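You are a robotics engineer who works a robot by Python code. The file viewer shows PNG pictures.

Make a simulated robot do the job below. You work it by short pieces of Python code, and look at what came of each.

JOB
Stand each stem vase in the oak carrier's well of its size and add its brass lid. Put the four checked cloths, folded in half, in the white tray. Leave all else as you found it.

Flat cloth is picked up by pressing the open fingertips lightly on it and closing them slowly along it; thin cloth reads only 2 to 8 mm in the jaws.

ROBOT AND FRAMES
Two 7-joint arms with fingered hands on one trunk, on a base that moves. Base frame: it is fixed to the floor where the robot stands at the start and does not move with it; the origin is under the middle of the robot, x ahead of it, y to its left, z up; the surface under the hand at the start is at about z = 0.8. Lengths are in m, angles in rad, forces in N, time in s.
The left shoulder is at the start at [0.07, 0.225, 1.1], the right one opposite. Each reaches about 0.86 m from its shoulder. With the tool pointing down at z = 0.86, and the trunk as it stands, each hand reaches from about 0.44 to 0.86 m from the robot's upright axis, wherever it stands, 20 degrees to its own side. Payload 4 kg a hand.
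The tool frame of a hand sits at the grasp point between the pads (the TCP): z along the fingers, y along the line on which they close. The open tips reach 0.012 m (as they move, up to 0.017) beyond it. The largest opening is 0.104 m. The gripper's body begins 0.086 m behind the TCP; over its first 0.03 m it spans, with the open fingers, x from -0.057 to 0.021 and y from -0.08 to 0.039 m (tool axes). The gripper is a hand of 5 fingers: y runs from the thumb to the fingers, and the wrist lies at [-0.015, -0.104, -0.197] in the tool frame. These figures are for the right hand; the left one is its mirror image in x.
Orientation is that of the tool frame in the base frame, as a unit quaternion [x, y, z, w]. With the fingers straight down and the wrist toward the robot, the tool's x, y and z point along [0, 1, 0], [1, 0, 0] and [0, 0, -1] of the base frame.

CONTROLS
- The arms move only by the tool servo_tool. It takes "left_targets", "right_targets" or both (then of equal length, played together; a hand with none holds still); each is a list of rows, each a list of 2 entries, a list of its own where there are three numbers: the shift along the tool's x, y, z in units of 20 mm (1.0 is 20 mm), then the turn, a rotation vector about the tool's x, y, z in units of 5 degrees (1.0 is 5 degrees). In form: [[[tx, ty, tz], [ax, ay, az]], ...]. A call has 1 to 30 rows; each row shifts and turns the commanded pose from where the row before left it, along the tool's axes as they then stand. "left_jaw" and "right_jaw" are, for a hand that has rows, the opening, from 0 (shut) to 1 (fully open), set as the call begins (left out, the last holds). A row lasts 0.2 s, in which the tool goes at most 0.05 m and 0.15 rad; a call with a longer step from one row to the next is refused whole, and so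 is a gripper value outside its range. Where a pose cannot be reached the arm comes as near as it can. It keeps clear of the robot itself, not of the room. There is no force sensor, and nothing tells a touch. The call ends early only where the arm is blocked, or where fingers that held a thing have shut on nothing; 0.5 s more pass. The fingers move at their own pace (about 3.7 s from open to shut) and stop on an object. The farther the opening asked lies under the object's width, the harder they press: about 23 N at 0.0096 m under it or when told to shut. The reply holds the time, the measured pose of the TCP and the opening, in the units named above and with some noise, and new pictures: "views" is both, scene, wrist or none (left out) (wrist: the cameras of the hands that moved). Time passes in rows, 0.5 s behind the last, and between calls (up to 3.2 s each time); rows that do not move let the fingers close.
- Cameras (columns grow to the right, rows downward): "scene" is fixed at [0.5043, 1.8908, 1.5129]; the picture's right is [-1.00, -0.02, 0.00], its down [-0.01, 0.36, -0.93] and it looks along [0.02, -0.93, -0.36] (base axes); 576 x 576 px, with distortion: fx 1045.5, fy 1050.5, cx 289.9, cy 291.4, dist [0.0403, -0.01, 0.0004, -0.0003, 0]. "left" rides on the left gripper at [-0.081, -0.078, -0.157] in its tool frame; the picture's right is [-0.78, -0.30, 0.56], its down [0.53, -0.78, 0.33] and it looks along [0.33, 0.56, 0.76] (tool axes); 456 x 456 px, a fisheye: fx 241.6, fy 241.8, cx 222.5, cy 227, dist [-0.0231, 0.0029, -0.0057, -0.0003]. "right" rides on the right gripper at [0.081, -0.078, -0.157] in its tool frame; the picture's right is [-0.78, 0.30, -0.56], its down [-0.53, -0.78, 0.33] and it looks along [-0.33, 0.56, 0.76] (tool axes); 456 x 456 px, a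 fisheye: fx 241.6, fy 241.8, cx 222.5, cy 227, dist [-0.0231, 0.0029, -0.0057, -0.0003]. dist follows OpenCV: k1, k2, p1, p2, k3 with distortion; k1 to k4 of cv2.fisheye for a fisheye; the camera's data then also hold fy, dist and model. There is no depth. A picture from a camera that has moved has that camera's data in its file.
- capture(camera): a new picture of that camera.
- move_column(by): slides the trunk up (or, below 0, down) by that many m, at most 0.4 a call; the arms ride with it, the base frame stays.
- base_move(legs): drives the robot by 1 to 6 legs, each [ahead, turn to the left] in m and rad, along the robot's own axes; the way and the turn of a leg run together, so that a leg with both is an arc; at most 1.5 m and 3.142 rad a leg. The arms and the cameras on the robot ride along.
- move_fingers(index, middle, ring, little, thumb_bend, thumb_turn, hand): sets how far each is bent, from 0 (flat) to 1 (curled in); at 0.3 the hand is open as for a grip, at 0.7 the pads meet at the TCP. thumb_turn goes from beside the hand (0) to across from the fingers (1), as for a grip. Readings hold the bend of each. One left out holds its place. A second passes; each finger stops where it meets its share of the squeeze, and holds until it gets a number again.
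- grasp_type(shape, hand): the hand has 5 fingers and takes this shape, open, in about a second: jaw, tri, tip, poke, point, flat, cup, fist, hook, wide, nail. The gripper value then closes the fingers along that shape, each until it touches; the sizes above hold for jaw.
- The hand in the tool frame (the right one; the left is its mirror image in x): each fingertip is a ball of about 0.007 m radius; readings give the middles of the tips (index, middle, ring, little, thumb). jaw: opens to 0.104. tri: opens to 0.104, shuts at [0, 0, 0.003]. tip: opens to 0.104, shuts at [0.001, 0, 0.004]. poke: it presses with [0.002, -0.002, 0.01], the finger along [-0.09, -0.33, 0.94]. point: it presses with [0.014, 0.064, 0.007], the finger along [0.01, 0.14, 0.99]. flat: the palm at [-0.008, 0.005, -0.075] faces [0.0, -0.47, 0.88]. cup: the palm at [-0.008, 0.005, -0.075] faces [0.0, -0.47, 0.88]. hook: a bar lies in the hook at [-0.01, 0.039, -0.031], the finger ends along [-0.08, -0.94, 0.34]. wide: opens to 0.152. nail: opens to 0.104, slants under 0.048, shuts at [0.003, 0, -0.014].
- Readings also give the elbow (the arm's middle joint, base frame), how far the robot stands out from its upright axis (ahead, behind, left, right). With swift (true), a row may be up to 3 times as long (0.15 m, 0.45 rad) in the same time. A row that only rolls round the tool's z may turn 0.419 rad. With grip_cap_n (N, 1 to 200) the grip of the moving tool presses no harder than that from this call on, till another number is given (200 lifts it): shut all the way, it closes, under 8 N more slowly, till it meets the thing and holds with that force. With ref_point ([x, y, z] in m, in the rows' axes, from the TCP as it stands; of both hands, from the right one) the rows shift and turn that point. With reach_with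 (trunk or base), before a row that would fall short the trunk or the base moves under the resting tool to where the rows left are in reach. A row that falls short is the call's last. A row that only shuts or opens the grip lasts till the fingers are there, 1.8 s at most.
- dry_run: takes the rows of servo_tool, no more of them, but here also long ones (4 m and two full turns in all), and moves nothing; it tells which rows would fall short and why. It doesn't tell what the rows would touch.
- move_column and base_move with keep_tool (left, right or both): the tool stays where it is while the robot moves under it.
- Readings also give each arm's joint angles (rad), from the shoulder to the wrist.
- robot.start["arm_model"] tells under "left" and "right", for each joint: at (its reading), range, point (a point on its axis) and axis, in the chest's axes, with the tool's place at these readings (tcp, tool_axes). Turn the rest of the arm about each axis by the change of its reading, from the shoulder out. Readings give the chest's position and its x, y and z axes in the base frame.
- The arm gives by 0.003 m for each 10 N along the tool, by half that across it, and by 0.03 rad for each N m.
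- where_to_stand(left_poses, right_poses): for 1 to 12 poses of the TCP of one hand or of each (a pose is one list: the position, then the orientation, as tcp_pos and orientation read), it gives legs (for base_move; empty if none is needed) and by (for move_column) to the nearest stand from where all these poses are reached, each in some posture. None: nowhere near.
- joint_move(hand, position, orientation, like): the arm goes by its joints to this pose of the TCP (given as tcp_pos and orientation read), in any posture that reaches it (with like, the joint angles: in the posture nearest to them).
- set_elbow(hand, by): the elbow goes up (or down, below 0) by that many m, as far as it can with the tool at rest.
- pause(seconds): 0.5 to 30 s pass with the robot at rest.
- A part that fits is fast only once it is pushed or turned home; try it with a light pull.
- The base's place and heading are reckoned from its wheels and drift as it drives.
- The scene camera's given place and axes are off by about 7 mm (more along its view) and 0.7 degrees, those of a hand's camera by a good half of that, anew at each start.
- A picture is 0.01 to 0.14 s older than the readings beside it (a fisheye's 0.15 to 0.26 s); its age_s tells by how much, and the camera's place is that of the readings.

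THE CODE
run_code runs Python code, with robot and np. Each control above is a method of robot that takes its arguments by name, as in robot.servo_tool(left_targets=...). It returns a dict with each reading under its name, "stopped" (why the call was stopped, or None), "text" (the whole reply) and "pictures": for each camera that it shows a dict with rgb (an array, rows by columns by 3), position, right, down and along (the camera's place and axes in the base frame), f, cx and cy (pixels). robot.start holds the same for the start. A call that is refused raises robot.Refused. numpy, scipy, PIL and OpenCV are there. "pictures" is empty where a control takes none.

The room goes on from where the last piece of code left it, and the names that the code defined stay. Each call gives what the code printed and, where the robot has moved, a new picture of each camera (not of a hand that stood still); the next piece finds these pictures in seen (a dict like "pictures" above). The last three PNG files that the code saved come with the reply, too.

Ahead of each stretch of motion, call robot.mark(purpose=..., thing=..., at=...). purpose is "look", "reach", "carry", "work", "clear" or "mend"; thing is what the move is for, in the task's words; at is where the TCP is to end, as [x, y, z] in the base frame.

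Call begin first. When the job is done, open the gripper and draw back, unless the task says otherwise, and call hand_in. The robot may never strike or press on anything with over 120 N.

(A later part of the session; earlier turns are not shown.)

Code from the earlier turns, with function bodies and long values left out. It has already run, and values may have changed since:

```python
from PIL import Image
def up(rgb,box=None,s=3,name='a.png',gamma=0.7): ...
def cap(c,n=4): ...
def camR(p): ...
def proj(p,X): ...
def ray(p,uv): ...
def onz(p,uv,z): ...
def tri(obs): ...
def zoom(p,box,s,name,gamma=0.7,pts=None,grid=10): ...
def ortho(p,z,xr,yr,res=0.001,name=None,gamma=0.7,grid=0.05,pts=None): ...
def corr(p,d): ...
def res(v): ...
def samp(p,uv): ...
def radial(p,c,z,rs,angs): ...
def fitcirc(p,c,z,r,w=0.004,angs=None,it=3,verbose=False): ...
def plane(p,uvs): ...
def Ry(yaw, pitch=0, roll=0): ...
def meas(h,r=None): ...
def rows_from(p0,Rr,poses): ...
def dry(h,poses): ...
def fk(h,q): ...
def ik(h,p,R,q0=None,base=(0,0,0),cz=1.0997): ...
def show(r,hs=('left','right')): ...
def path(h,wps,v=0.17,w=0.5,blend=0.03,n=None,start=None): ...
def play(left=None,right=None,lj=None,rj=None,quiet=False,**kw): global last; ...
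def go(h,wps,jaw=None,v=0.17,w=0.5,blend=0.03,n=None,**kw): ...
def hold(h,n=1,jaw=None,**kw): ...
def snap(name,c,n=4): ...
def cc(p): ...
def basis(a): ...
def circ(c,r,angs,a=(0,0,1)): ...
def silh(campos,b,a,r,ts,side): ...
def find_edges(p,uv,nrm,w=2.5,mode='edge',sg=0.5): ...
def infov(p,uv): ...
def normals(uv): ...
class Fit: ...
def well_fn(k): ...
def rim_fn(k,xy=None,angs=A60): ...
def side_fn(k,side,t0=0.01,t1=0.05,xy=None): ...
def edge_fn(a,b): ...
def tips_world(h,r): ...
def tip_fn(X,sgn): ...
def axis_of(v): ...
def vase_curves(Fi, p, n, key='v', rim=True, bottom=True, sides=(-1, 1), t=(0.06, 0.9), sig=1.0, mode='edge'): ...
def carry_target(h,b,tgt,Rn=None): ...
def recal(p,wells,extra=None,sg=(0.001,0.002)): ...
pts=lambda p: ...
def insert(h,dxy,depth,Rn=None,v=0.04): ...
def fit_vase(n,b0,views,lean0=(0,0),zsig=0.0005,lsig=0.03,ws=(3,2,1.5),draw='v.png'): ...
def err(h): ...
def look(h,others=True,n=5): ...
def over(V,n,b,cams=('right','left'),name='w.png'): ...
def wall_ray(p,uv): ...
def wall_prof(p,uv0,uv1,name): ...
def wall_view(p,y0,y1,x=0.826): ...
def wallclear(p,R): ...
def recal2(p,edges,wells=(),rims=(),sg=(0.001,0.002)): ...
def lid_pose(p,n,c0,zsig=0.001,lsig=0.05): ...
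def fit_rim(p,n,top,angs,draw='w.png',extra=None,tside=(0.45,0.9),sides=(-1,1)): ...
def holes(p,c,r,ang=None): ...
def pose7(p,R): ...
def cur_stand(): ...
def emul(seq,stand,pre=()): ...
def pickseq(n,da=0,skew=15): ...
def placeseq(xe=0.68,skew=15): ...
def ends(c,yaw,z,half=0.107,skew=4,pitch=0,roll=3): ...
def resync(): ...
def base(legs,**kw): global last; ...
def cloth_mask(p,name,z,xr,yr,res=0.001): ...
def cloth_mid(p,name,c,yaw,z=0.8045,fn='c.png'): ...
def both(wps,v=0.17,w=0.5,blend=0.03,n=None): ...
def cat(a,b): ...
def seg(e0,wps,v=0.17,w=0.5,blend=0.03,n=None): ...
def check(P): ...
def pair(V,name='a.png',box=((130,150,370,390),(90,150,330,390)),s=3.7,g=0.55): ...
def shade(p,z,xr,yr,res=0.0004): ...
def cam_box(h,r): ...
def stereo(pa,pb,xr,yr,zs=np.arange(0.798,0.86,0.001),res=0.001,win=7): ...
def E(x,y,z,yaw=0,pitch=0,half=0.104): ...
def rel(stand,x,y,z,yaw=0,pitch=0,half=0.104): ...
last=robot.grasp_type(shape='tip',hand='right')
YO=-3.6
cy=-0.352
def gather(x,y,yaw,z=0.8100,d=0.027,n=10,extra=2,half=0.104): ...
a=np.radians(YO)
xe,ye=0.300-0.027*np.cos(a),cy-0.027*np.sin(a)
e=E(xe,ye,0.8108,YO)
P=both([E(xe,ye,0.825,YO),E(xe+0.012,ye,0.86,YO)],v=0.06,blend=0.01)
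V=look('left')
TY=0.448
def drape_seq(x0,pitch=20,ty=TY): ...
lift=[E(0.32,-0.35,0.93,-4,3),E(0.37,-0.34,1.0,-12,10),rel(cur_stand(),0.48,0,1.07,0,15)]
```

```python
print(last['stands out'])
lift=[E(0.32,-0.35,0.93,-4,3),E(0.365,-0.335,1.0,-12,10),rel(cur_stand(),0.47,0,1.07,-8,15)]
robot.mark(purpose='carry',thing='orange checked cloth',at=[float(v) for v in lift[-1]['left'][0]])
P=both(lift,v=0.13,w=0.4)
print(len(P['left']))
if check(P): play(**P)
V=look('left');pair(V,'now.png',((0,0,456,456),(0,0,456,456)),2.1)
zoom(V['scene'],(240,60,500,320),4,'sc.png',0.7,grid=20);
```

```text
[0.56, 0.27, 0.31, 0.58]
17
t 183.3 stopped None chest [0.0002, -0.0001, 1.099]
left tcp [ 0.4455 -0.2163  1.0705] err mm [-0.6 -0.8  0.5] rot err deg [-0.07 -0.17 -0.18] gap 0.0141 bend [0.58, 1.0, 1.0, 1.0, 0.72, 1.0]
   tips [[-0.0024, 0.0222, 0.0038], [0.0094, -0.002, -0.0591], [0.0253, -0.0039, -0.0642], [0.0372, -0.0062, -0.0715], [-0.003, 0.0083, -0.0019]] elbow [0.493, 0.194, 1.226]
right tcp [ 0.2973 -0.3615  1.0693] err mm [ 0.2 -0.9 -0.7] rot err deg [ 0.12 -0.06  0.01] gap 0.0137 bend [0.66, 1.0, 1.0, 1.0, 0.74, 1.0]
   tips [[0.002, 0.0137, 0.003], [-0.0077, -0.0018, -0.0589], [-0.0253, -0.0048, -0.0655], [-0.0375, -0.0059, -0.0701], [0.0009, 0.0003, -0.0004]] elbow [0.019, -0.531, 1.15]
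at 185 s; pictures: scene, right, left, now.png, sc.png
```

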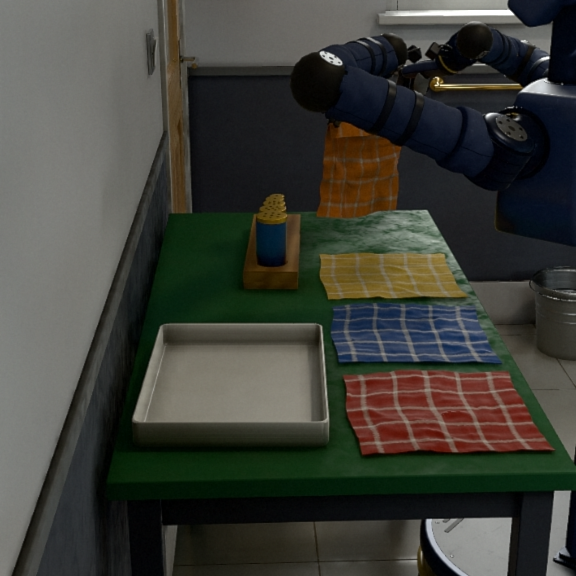

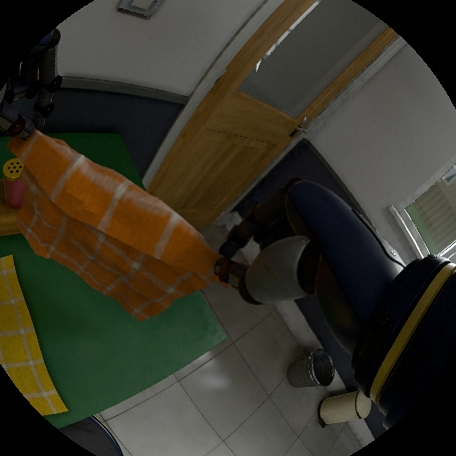

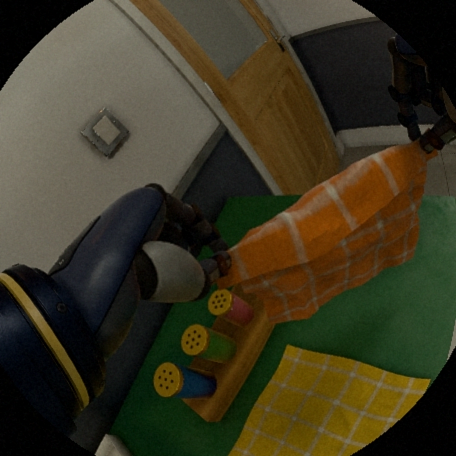

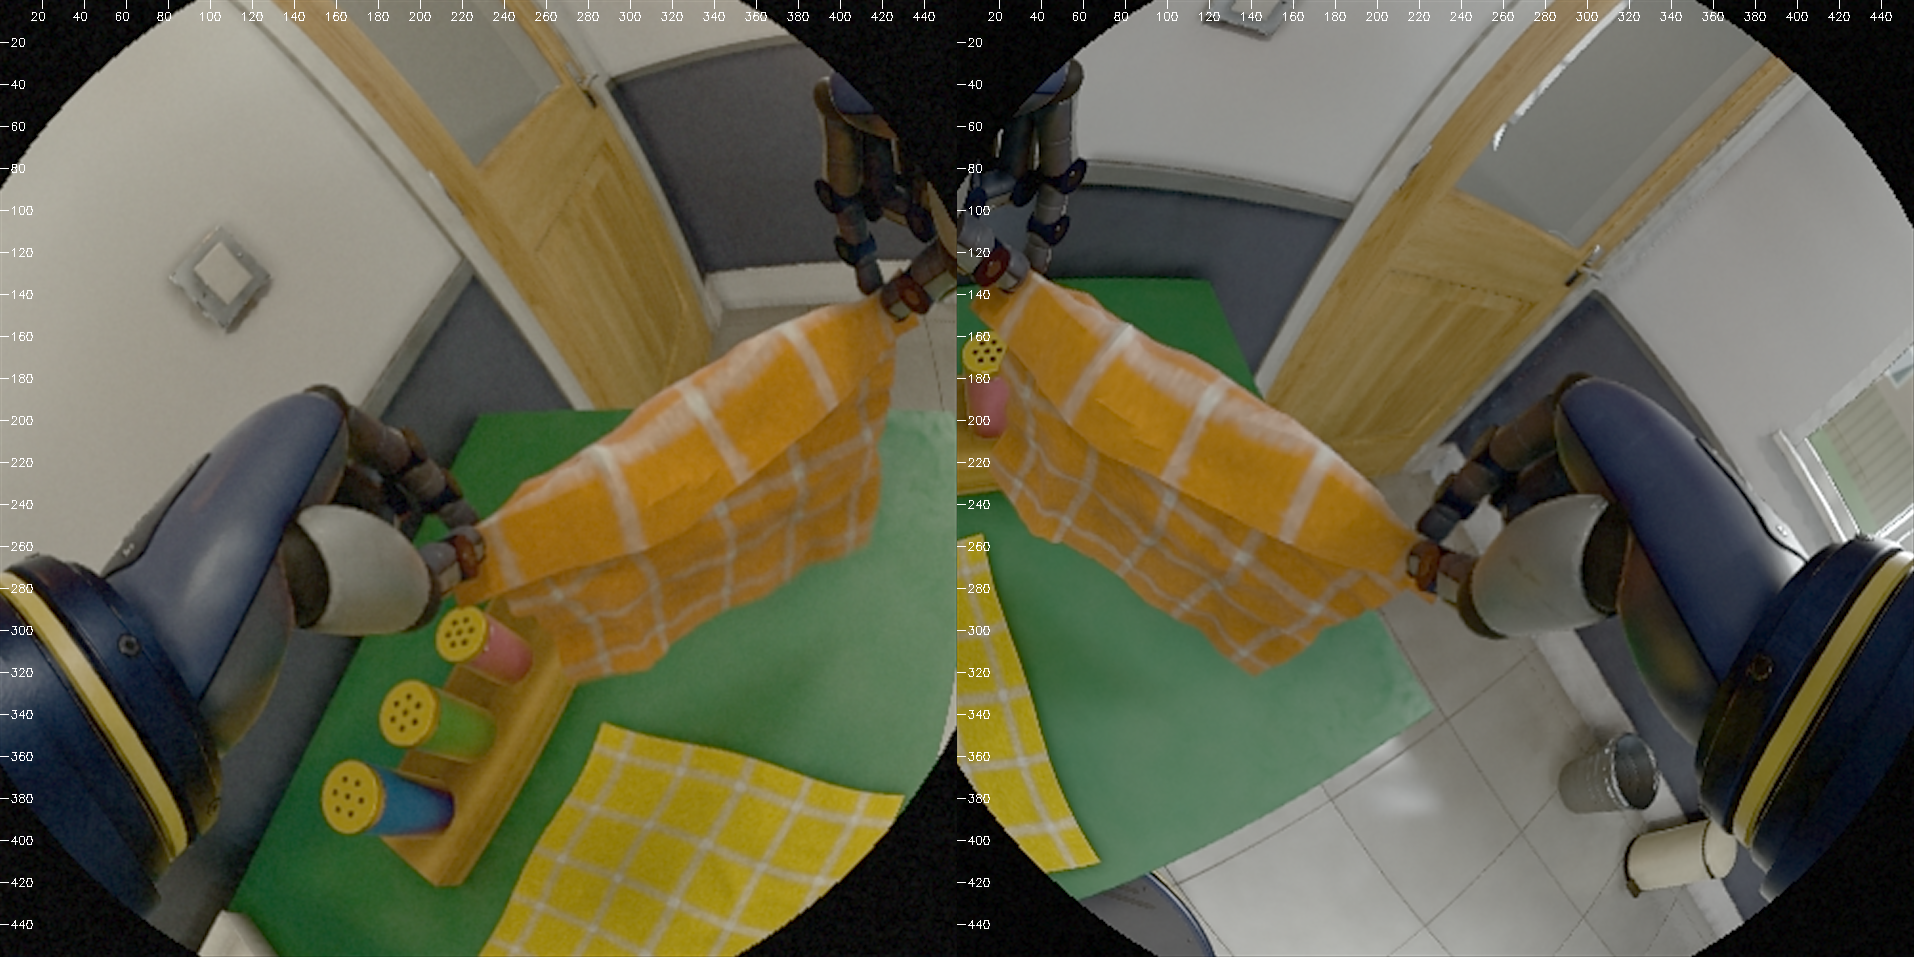

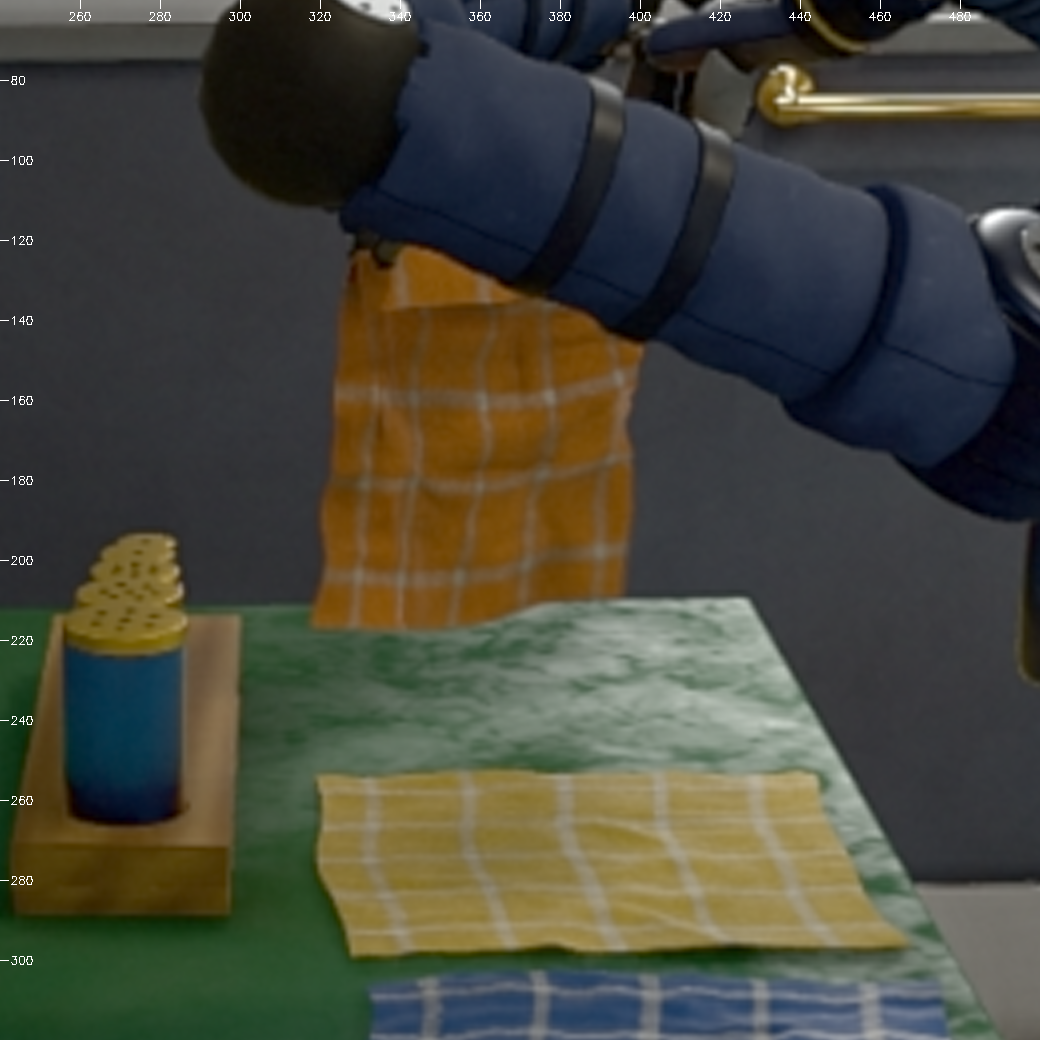

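```python
cl,cr,cs=cc(V['left']),cc(V['right']),cc(V['scene'])
for nm,obs in [('L',[(cl,(270,325)),(cs,(318,217))]),('R',[(cl,(415,258)),(cr,(143,321))])]:
    try:
        q=tri(obs);print(nm,q)
    except Exception as ex: print(ex)
```

```text
L (array([ 0.4878, -0.2032,  0.8819]), [array([1. , 0.7]), array([-0.8, -0.5])])
R (array([ 0.3057, -0.3644,  0.8566]), [array([-0.7, -1.6]), array([-0.9,  1.5])])
at 185 s; pictures: none, as the robot has not moved
```

```python
print(emul(drape_seq(0.60,20),(0.055,0.023,24,1.1)))
robot.mark(purpose='carry',thing='orange checked cloth',at=[0.46,0.31,1.07])
base([[0,59],[0.06,3]])
V=look('left');pair(V,'now.png',((0,0,456,456),(0,0,456,456)),2.1)
zoom(V['scene'],(100,60,500,460),3,'sc.png',0.7,grid=20);
```

```text
OK
stopped None t 188.9 odo [0.0552, 0.0217, 0.423] stand [ 0.0532  0.0216 24.2865  1.0991] out [0.52, 0.27, 0.52, 0.48]
left [0.4526 0.3139 1.0711] yaw [ -1.8 -15.7  15.6]
right [0.5114 0.1147 1.07  ] yaw [  6.3 -14.3  16.8]
at 191 s; pictures: scene, right, left, now.png, sc.png
```

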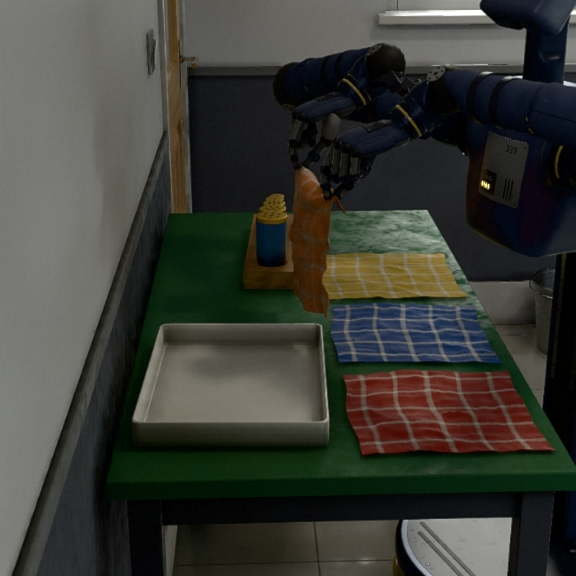

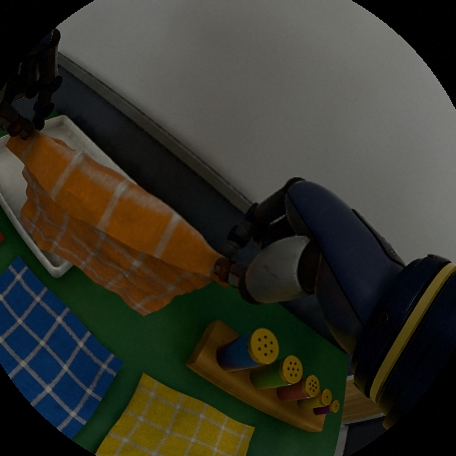

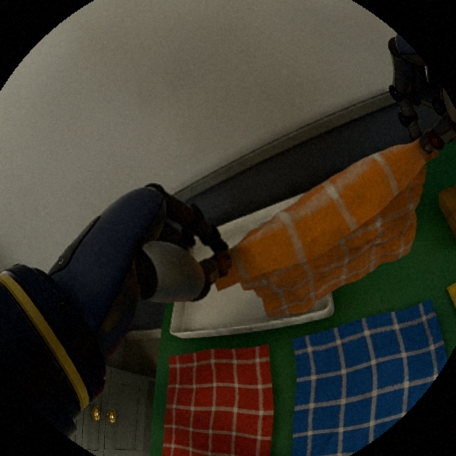

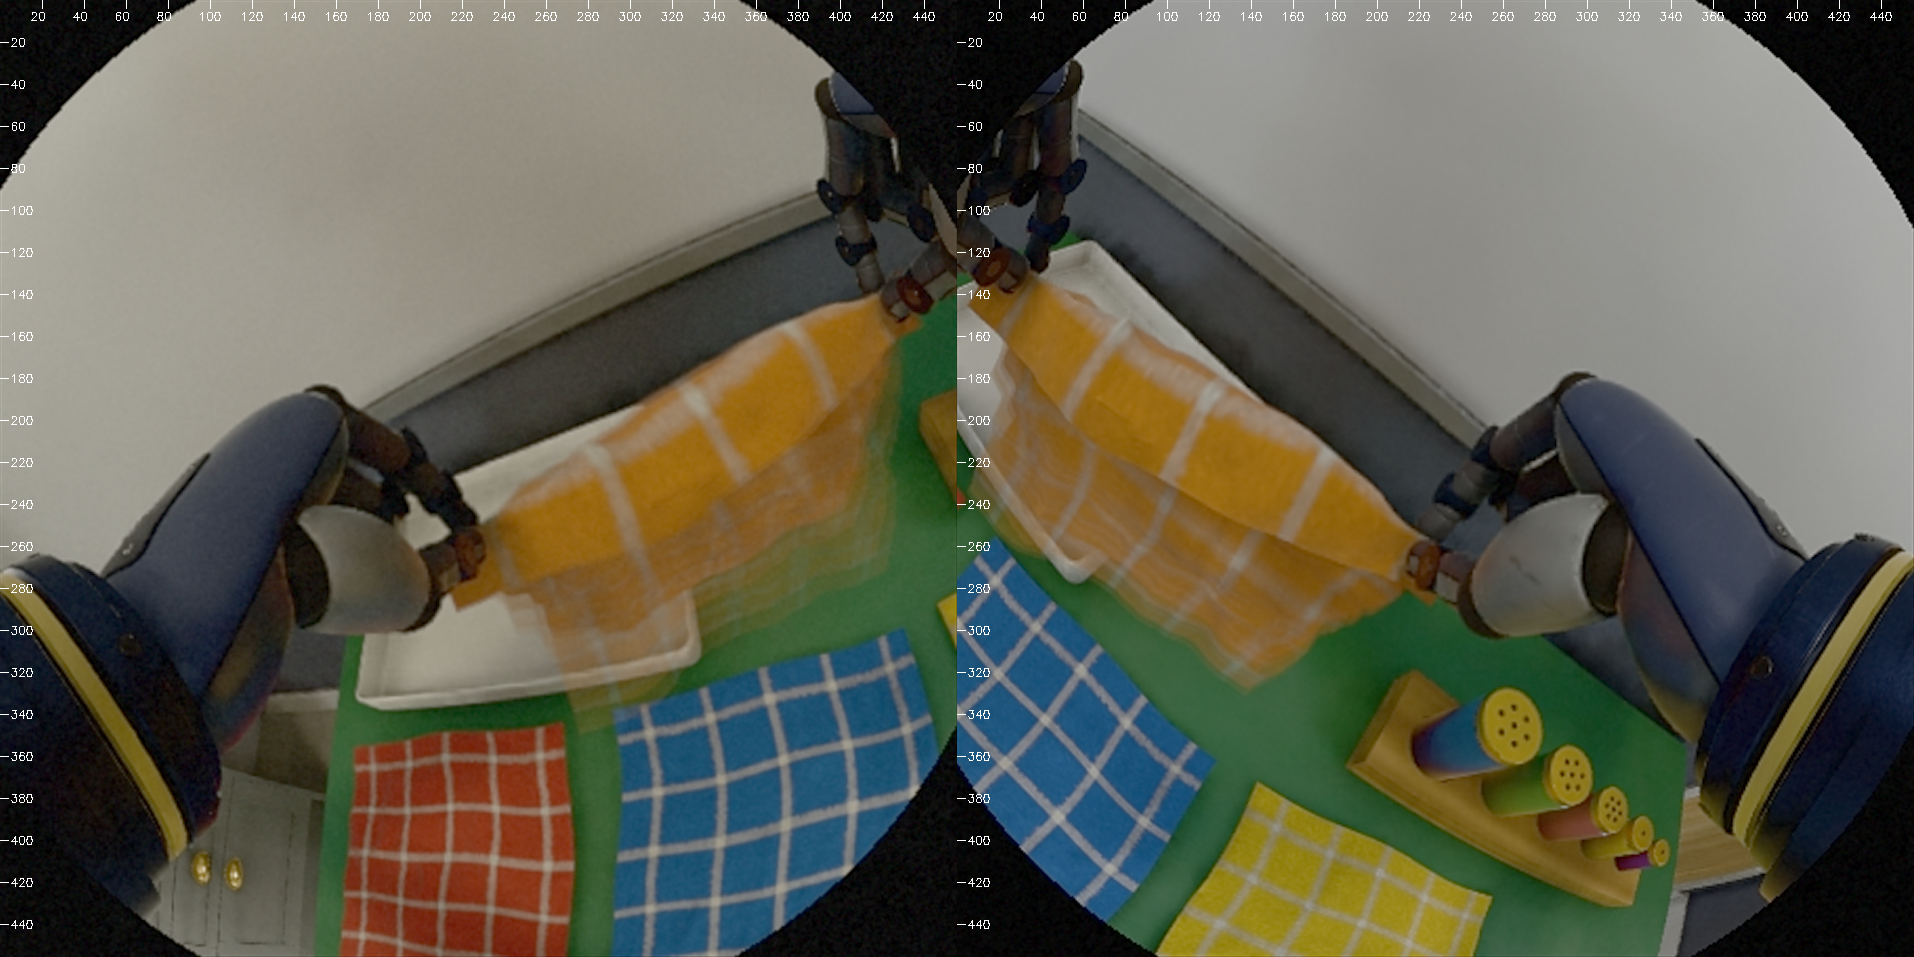

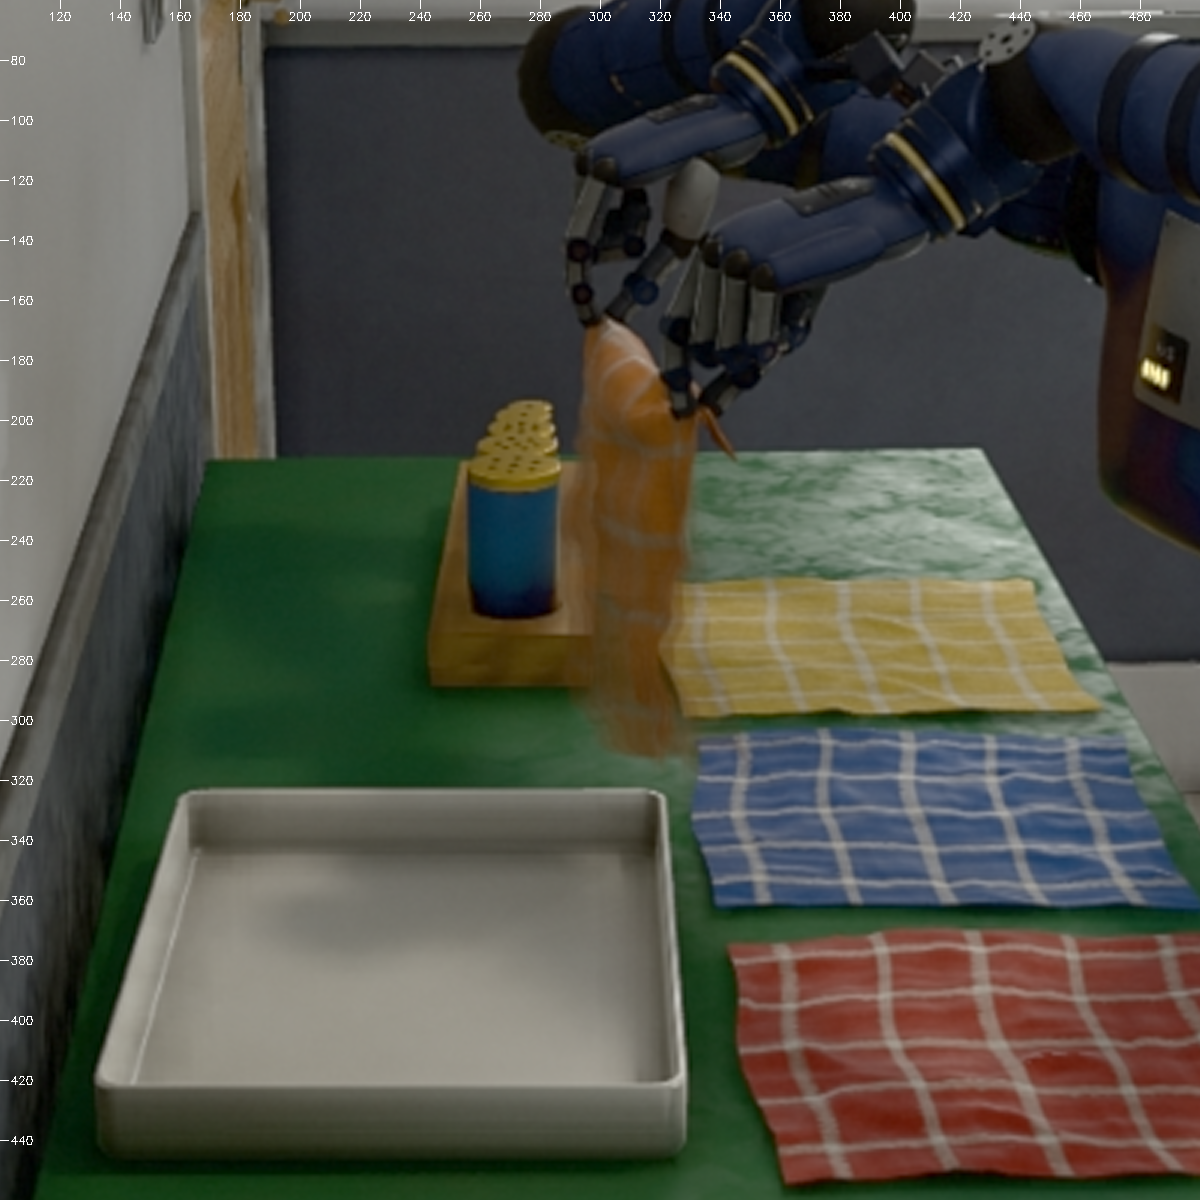

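```python
V2=look('left',n=3)
a=ortho(cc(V2['left']),0.84,(0.42,0.80),(0.22,0.68),0.00075,None,0.6)
b=ortho(cc(V2['right']),0.84,(0.42,0.80),(0.22,0.68),0.00075,None,0.6)
c=ortho(cc(V2['scene']),0.84,(0.42,0.80),(0.22,0.68),0.00075,None,0.6)
Image.fromarray(np.hstack([a,b,c])).save('o.png')
a=ortho(cc(V2['left']),0.803,(0.15,0.65),(-0.25,0.70),0.001,None,0.6)
b=ortho(cc(V2['right']),0.803,(0.15,0.65),(-0.25,0.70),0.001,None,0.6)
c=ortho(cc(V2['scene']),0.803,(0.15,0.65),(-0.25,0.70),0.001,None,0.6)
Image.fromarray(np.vstack([a,b,c])).save('o2.png')
VA=V2
```

```text
at 192 s; pictures: o.png, o2.png
```

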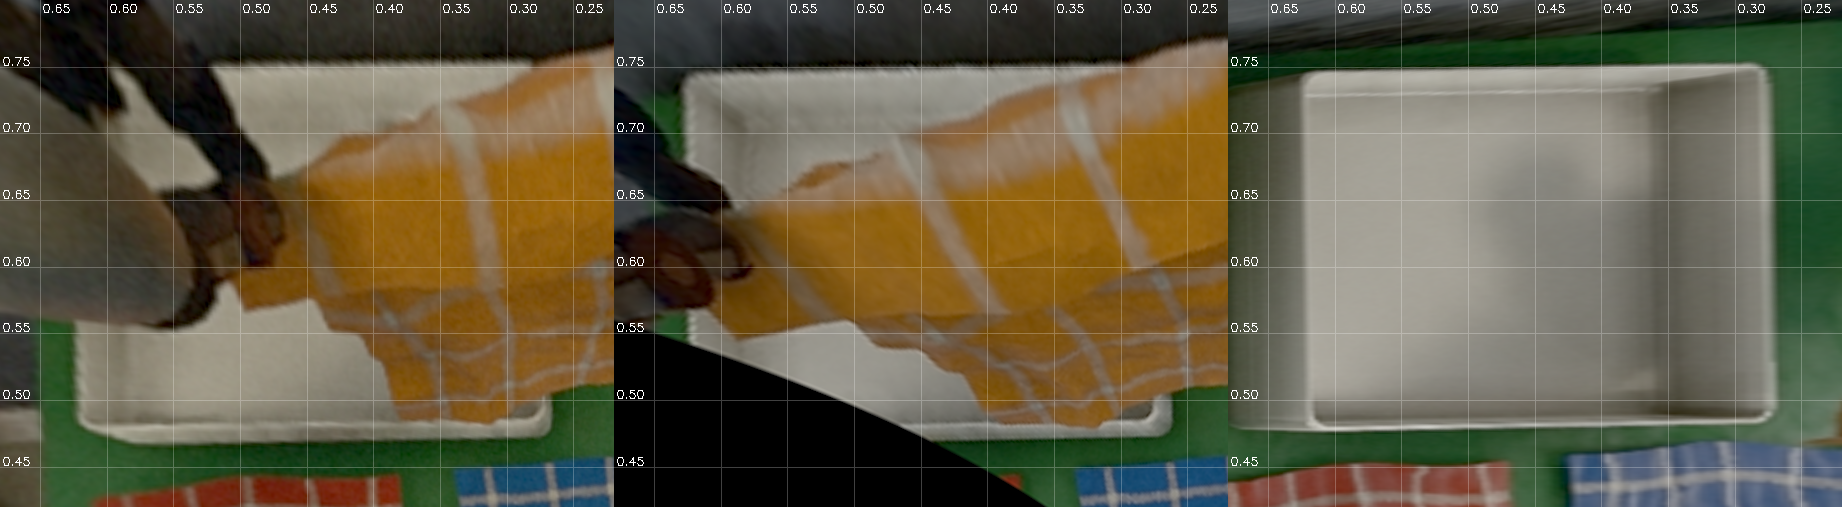

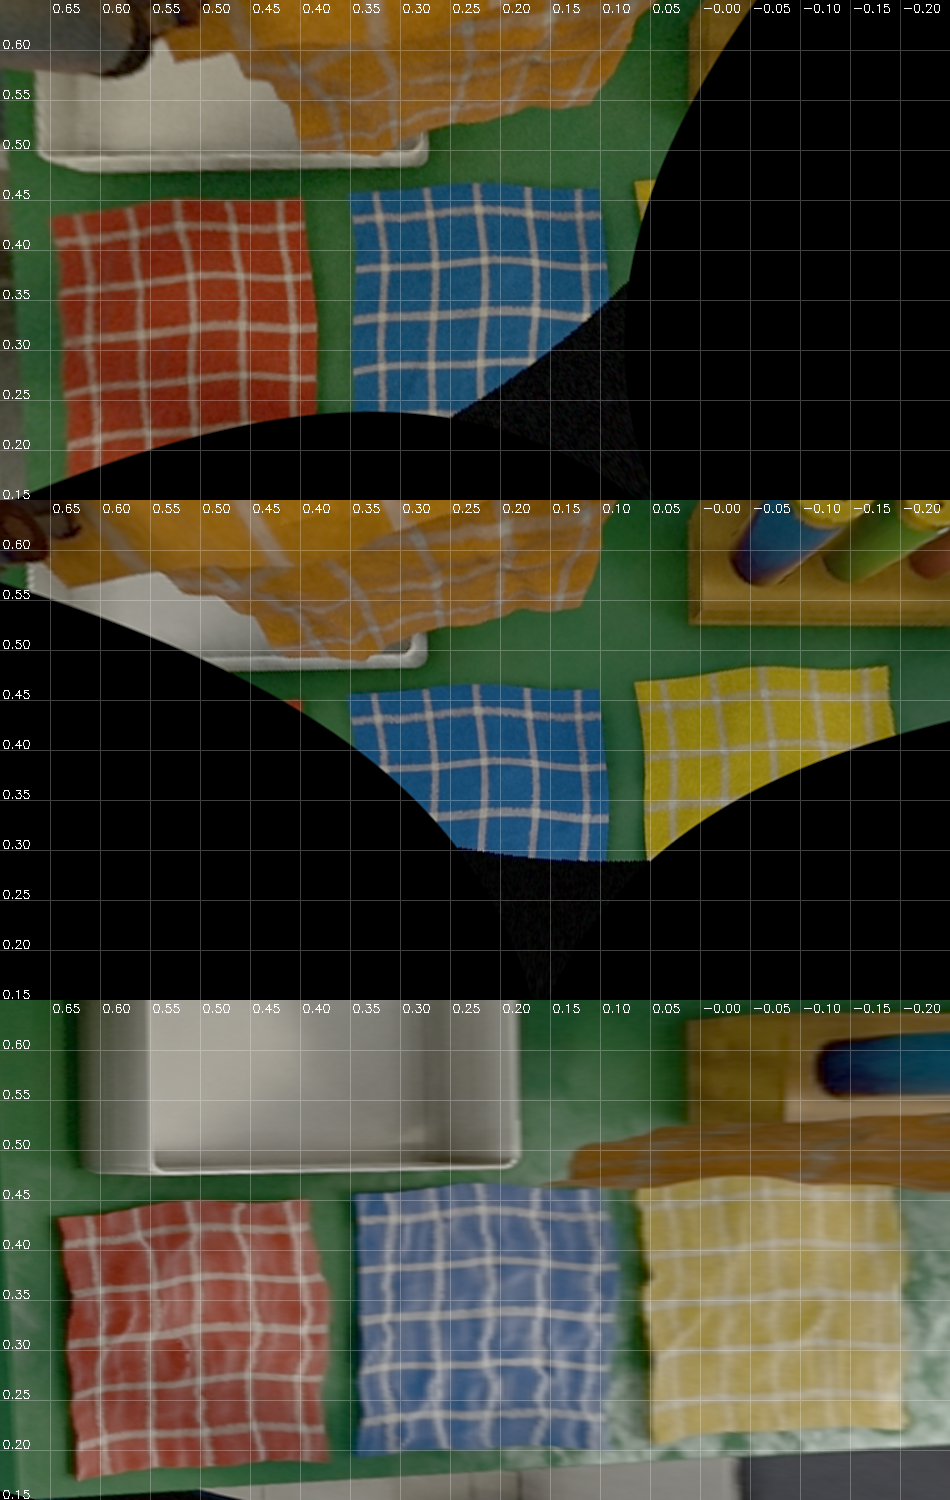

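```python
TY=0.447
robot.mark(purpose='carry',thing='orange checked cloth',at=[0.63,TY+0.104,0.99])
seq=[E(0.50,0.40,1.068,4,18),E(0.525,TY,1.06,1,20),E(0.57,TY,1.015,1,20),E(0.635,TY,0.988,1,20)]
P=both(seq,v=0.11,w=0.35,blend=0.04);print(len(P['left']))
if check(P): play(**P)
V=look('left',n=3);pair(V,'now.png',((0,0,456,456),(0,0,456,456)),2.1)
zoom(V['scene'],(110,180,350,460),4,'sc.png',0.7,grid=20);
```

```text
20
t 196.7 stopped None chest [0.0545, 0.0227, 1.0977]
left tcp [0.6342 0.5523 0.9871] err mm [ 1.   1.3 -0.9] rot err deg [-0.04 -0.11 -0.05] gap 0.0141 bend [0.58, 1.0, 1.0, 1.0, 0.72, 1.0]
   tips [[-0.0024, 0.0222, 0.0038], [0.0094, -0.002, -0.0591], [0.0253, -0.0039, -0.0642], [0.0372, -0.0062, -0.0715], [-0.003, 0.0083, -0.0019]] elbow [0.158, 0.557, 1.131]
right tcp [0.6389 0.344  0.9866] err mm [ 2.1  1.  -1.4] rot err deg [-0.07 -0.24  0.08] gap 0.0137 bend [0.66, 1.0, 1.0, 1.0, 0.74, 1.0]
   tips [[0.002, 0.0137, 0.003], [-0.0077, -0.0018, -0.0589], [-0.0253, -0.0048, -0.0655], [-0.0375, -0.0059, -0.0701], [0.0009, 0.0003, -0.0004]] elbow [0.498, 0.003, 1.146]
at 197 s; pictures: scene, right, left, now.png, sc.png
```

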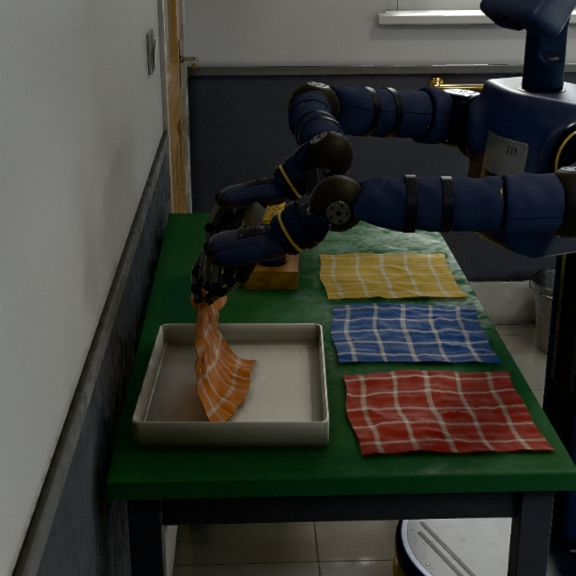

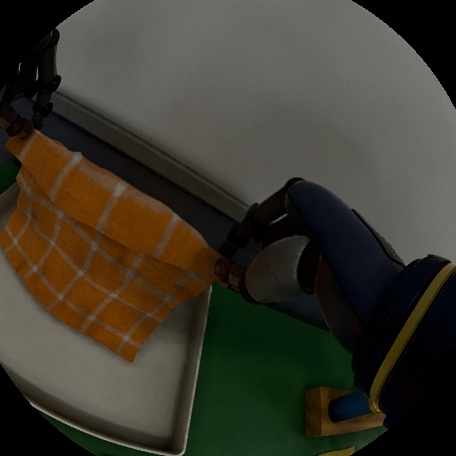

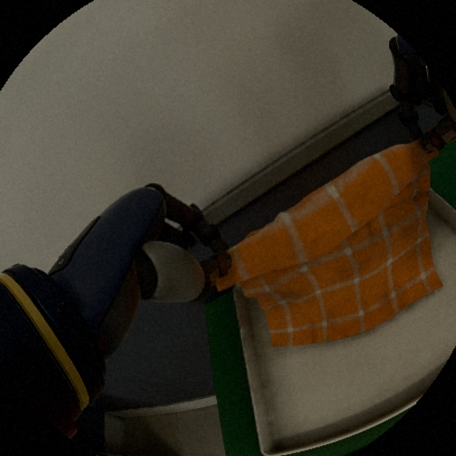

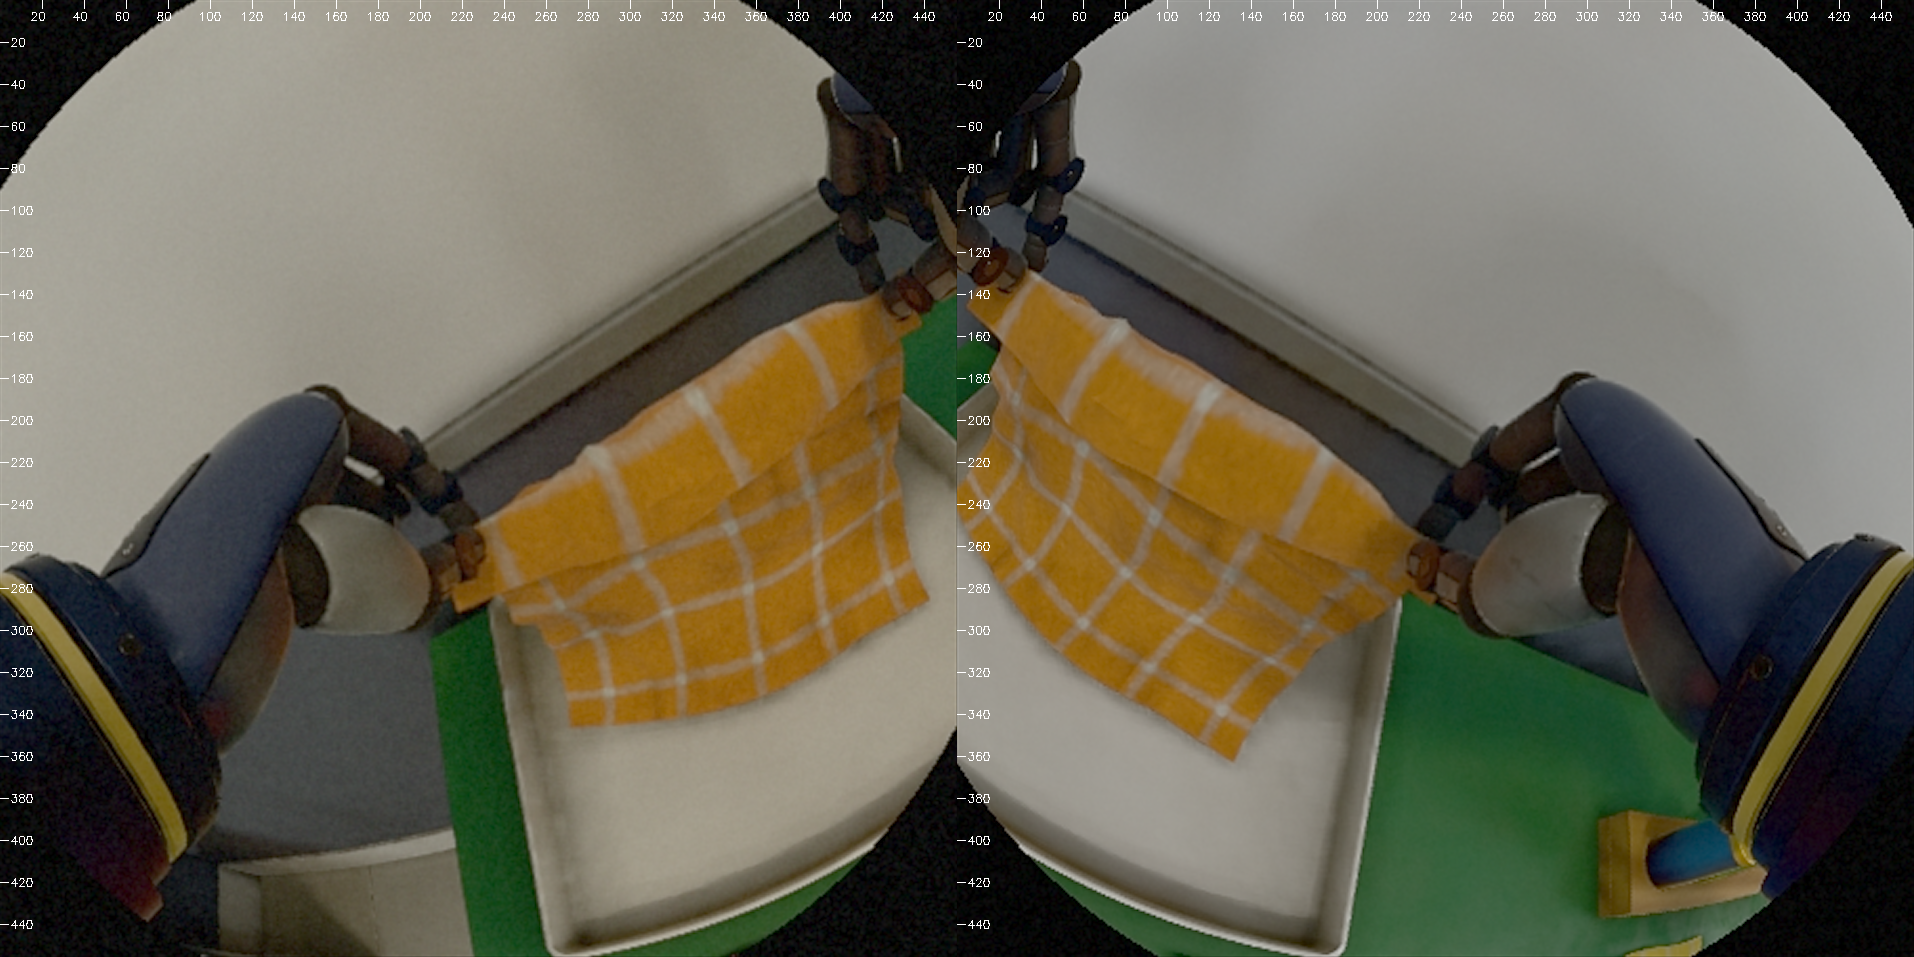

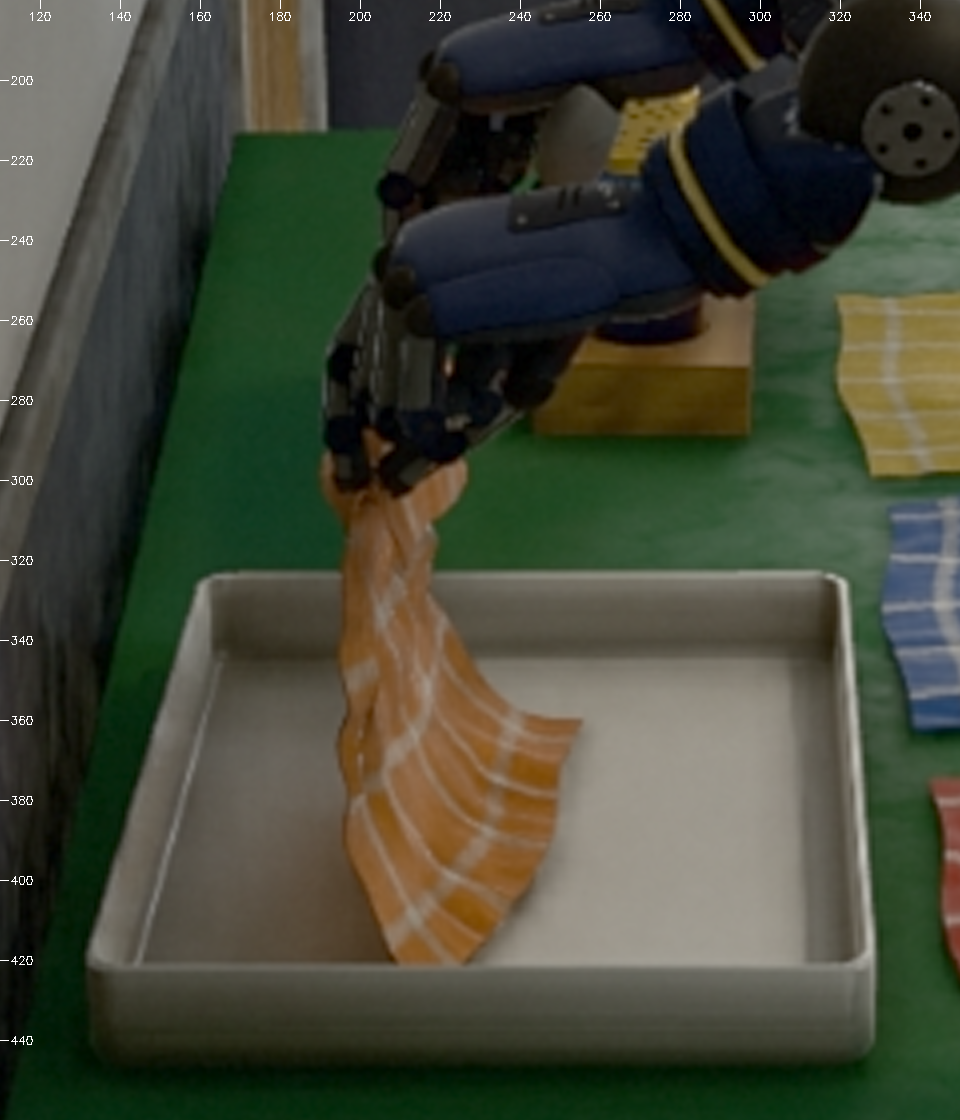

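```python
V=look('left',n=5)
Image.fromarray(np.hstack([zoom(V['left'],(200,230,340,370),6.5,None,0.55),zoom(V['right'],(0,120,140,260),6.5,None,0.55)])).save('now.png')
def tray_ortho(V,z=0.807,name='o.png'):
    Image.fromarray(np.hstack([ortho(cc(V[k]),z,(0.46,0.78),(0.24,0.66),0.00066,None,0.6) for k in('left','right','scene')])).save(name)
tray_ortho(V)
zoom(V['scene'],(170,270,290,430),7,'sc.png',0.7,grid=20);
```

```text
at 197 s; pictures: now.png, o.png, sc.png
```

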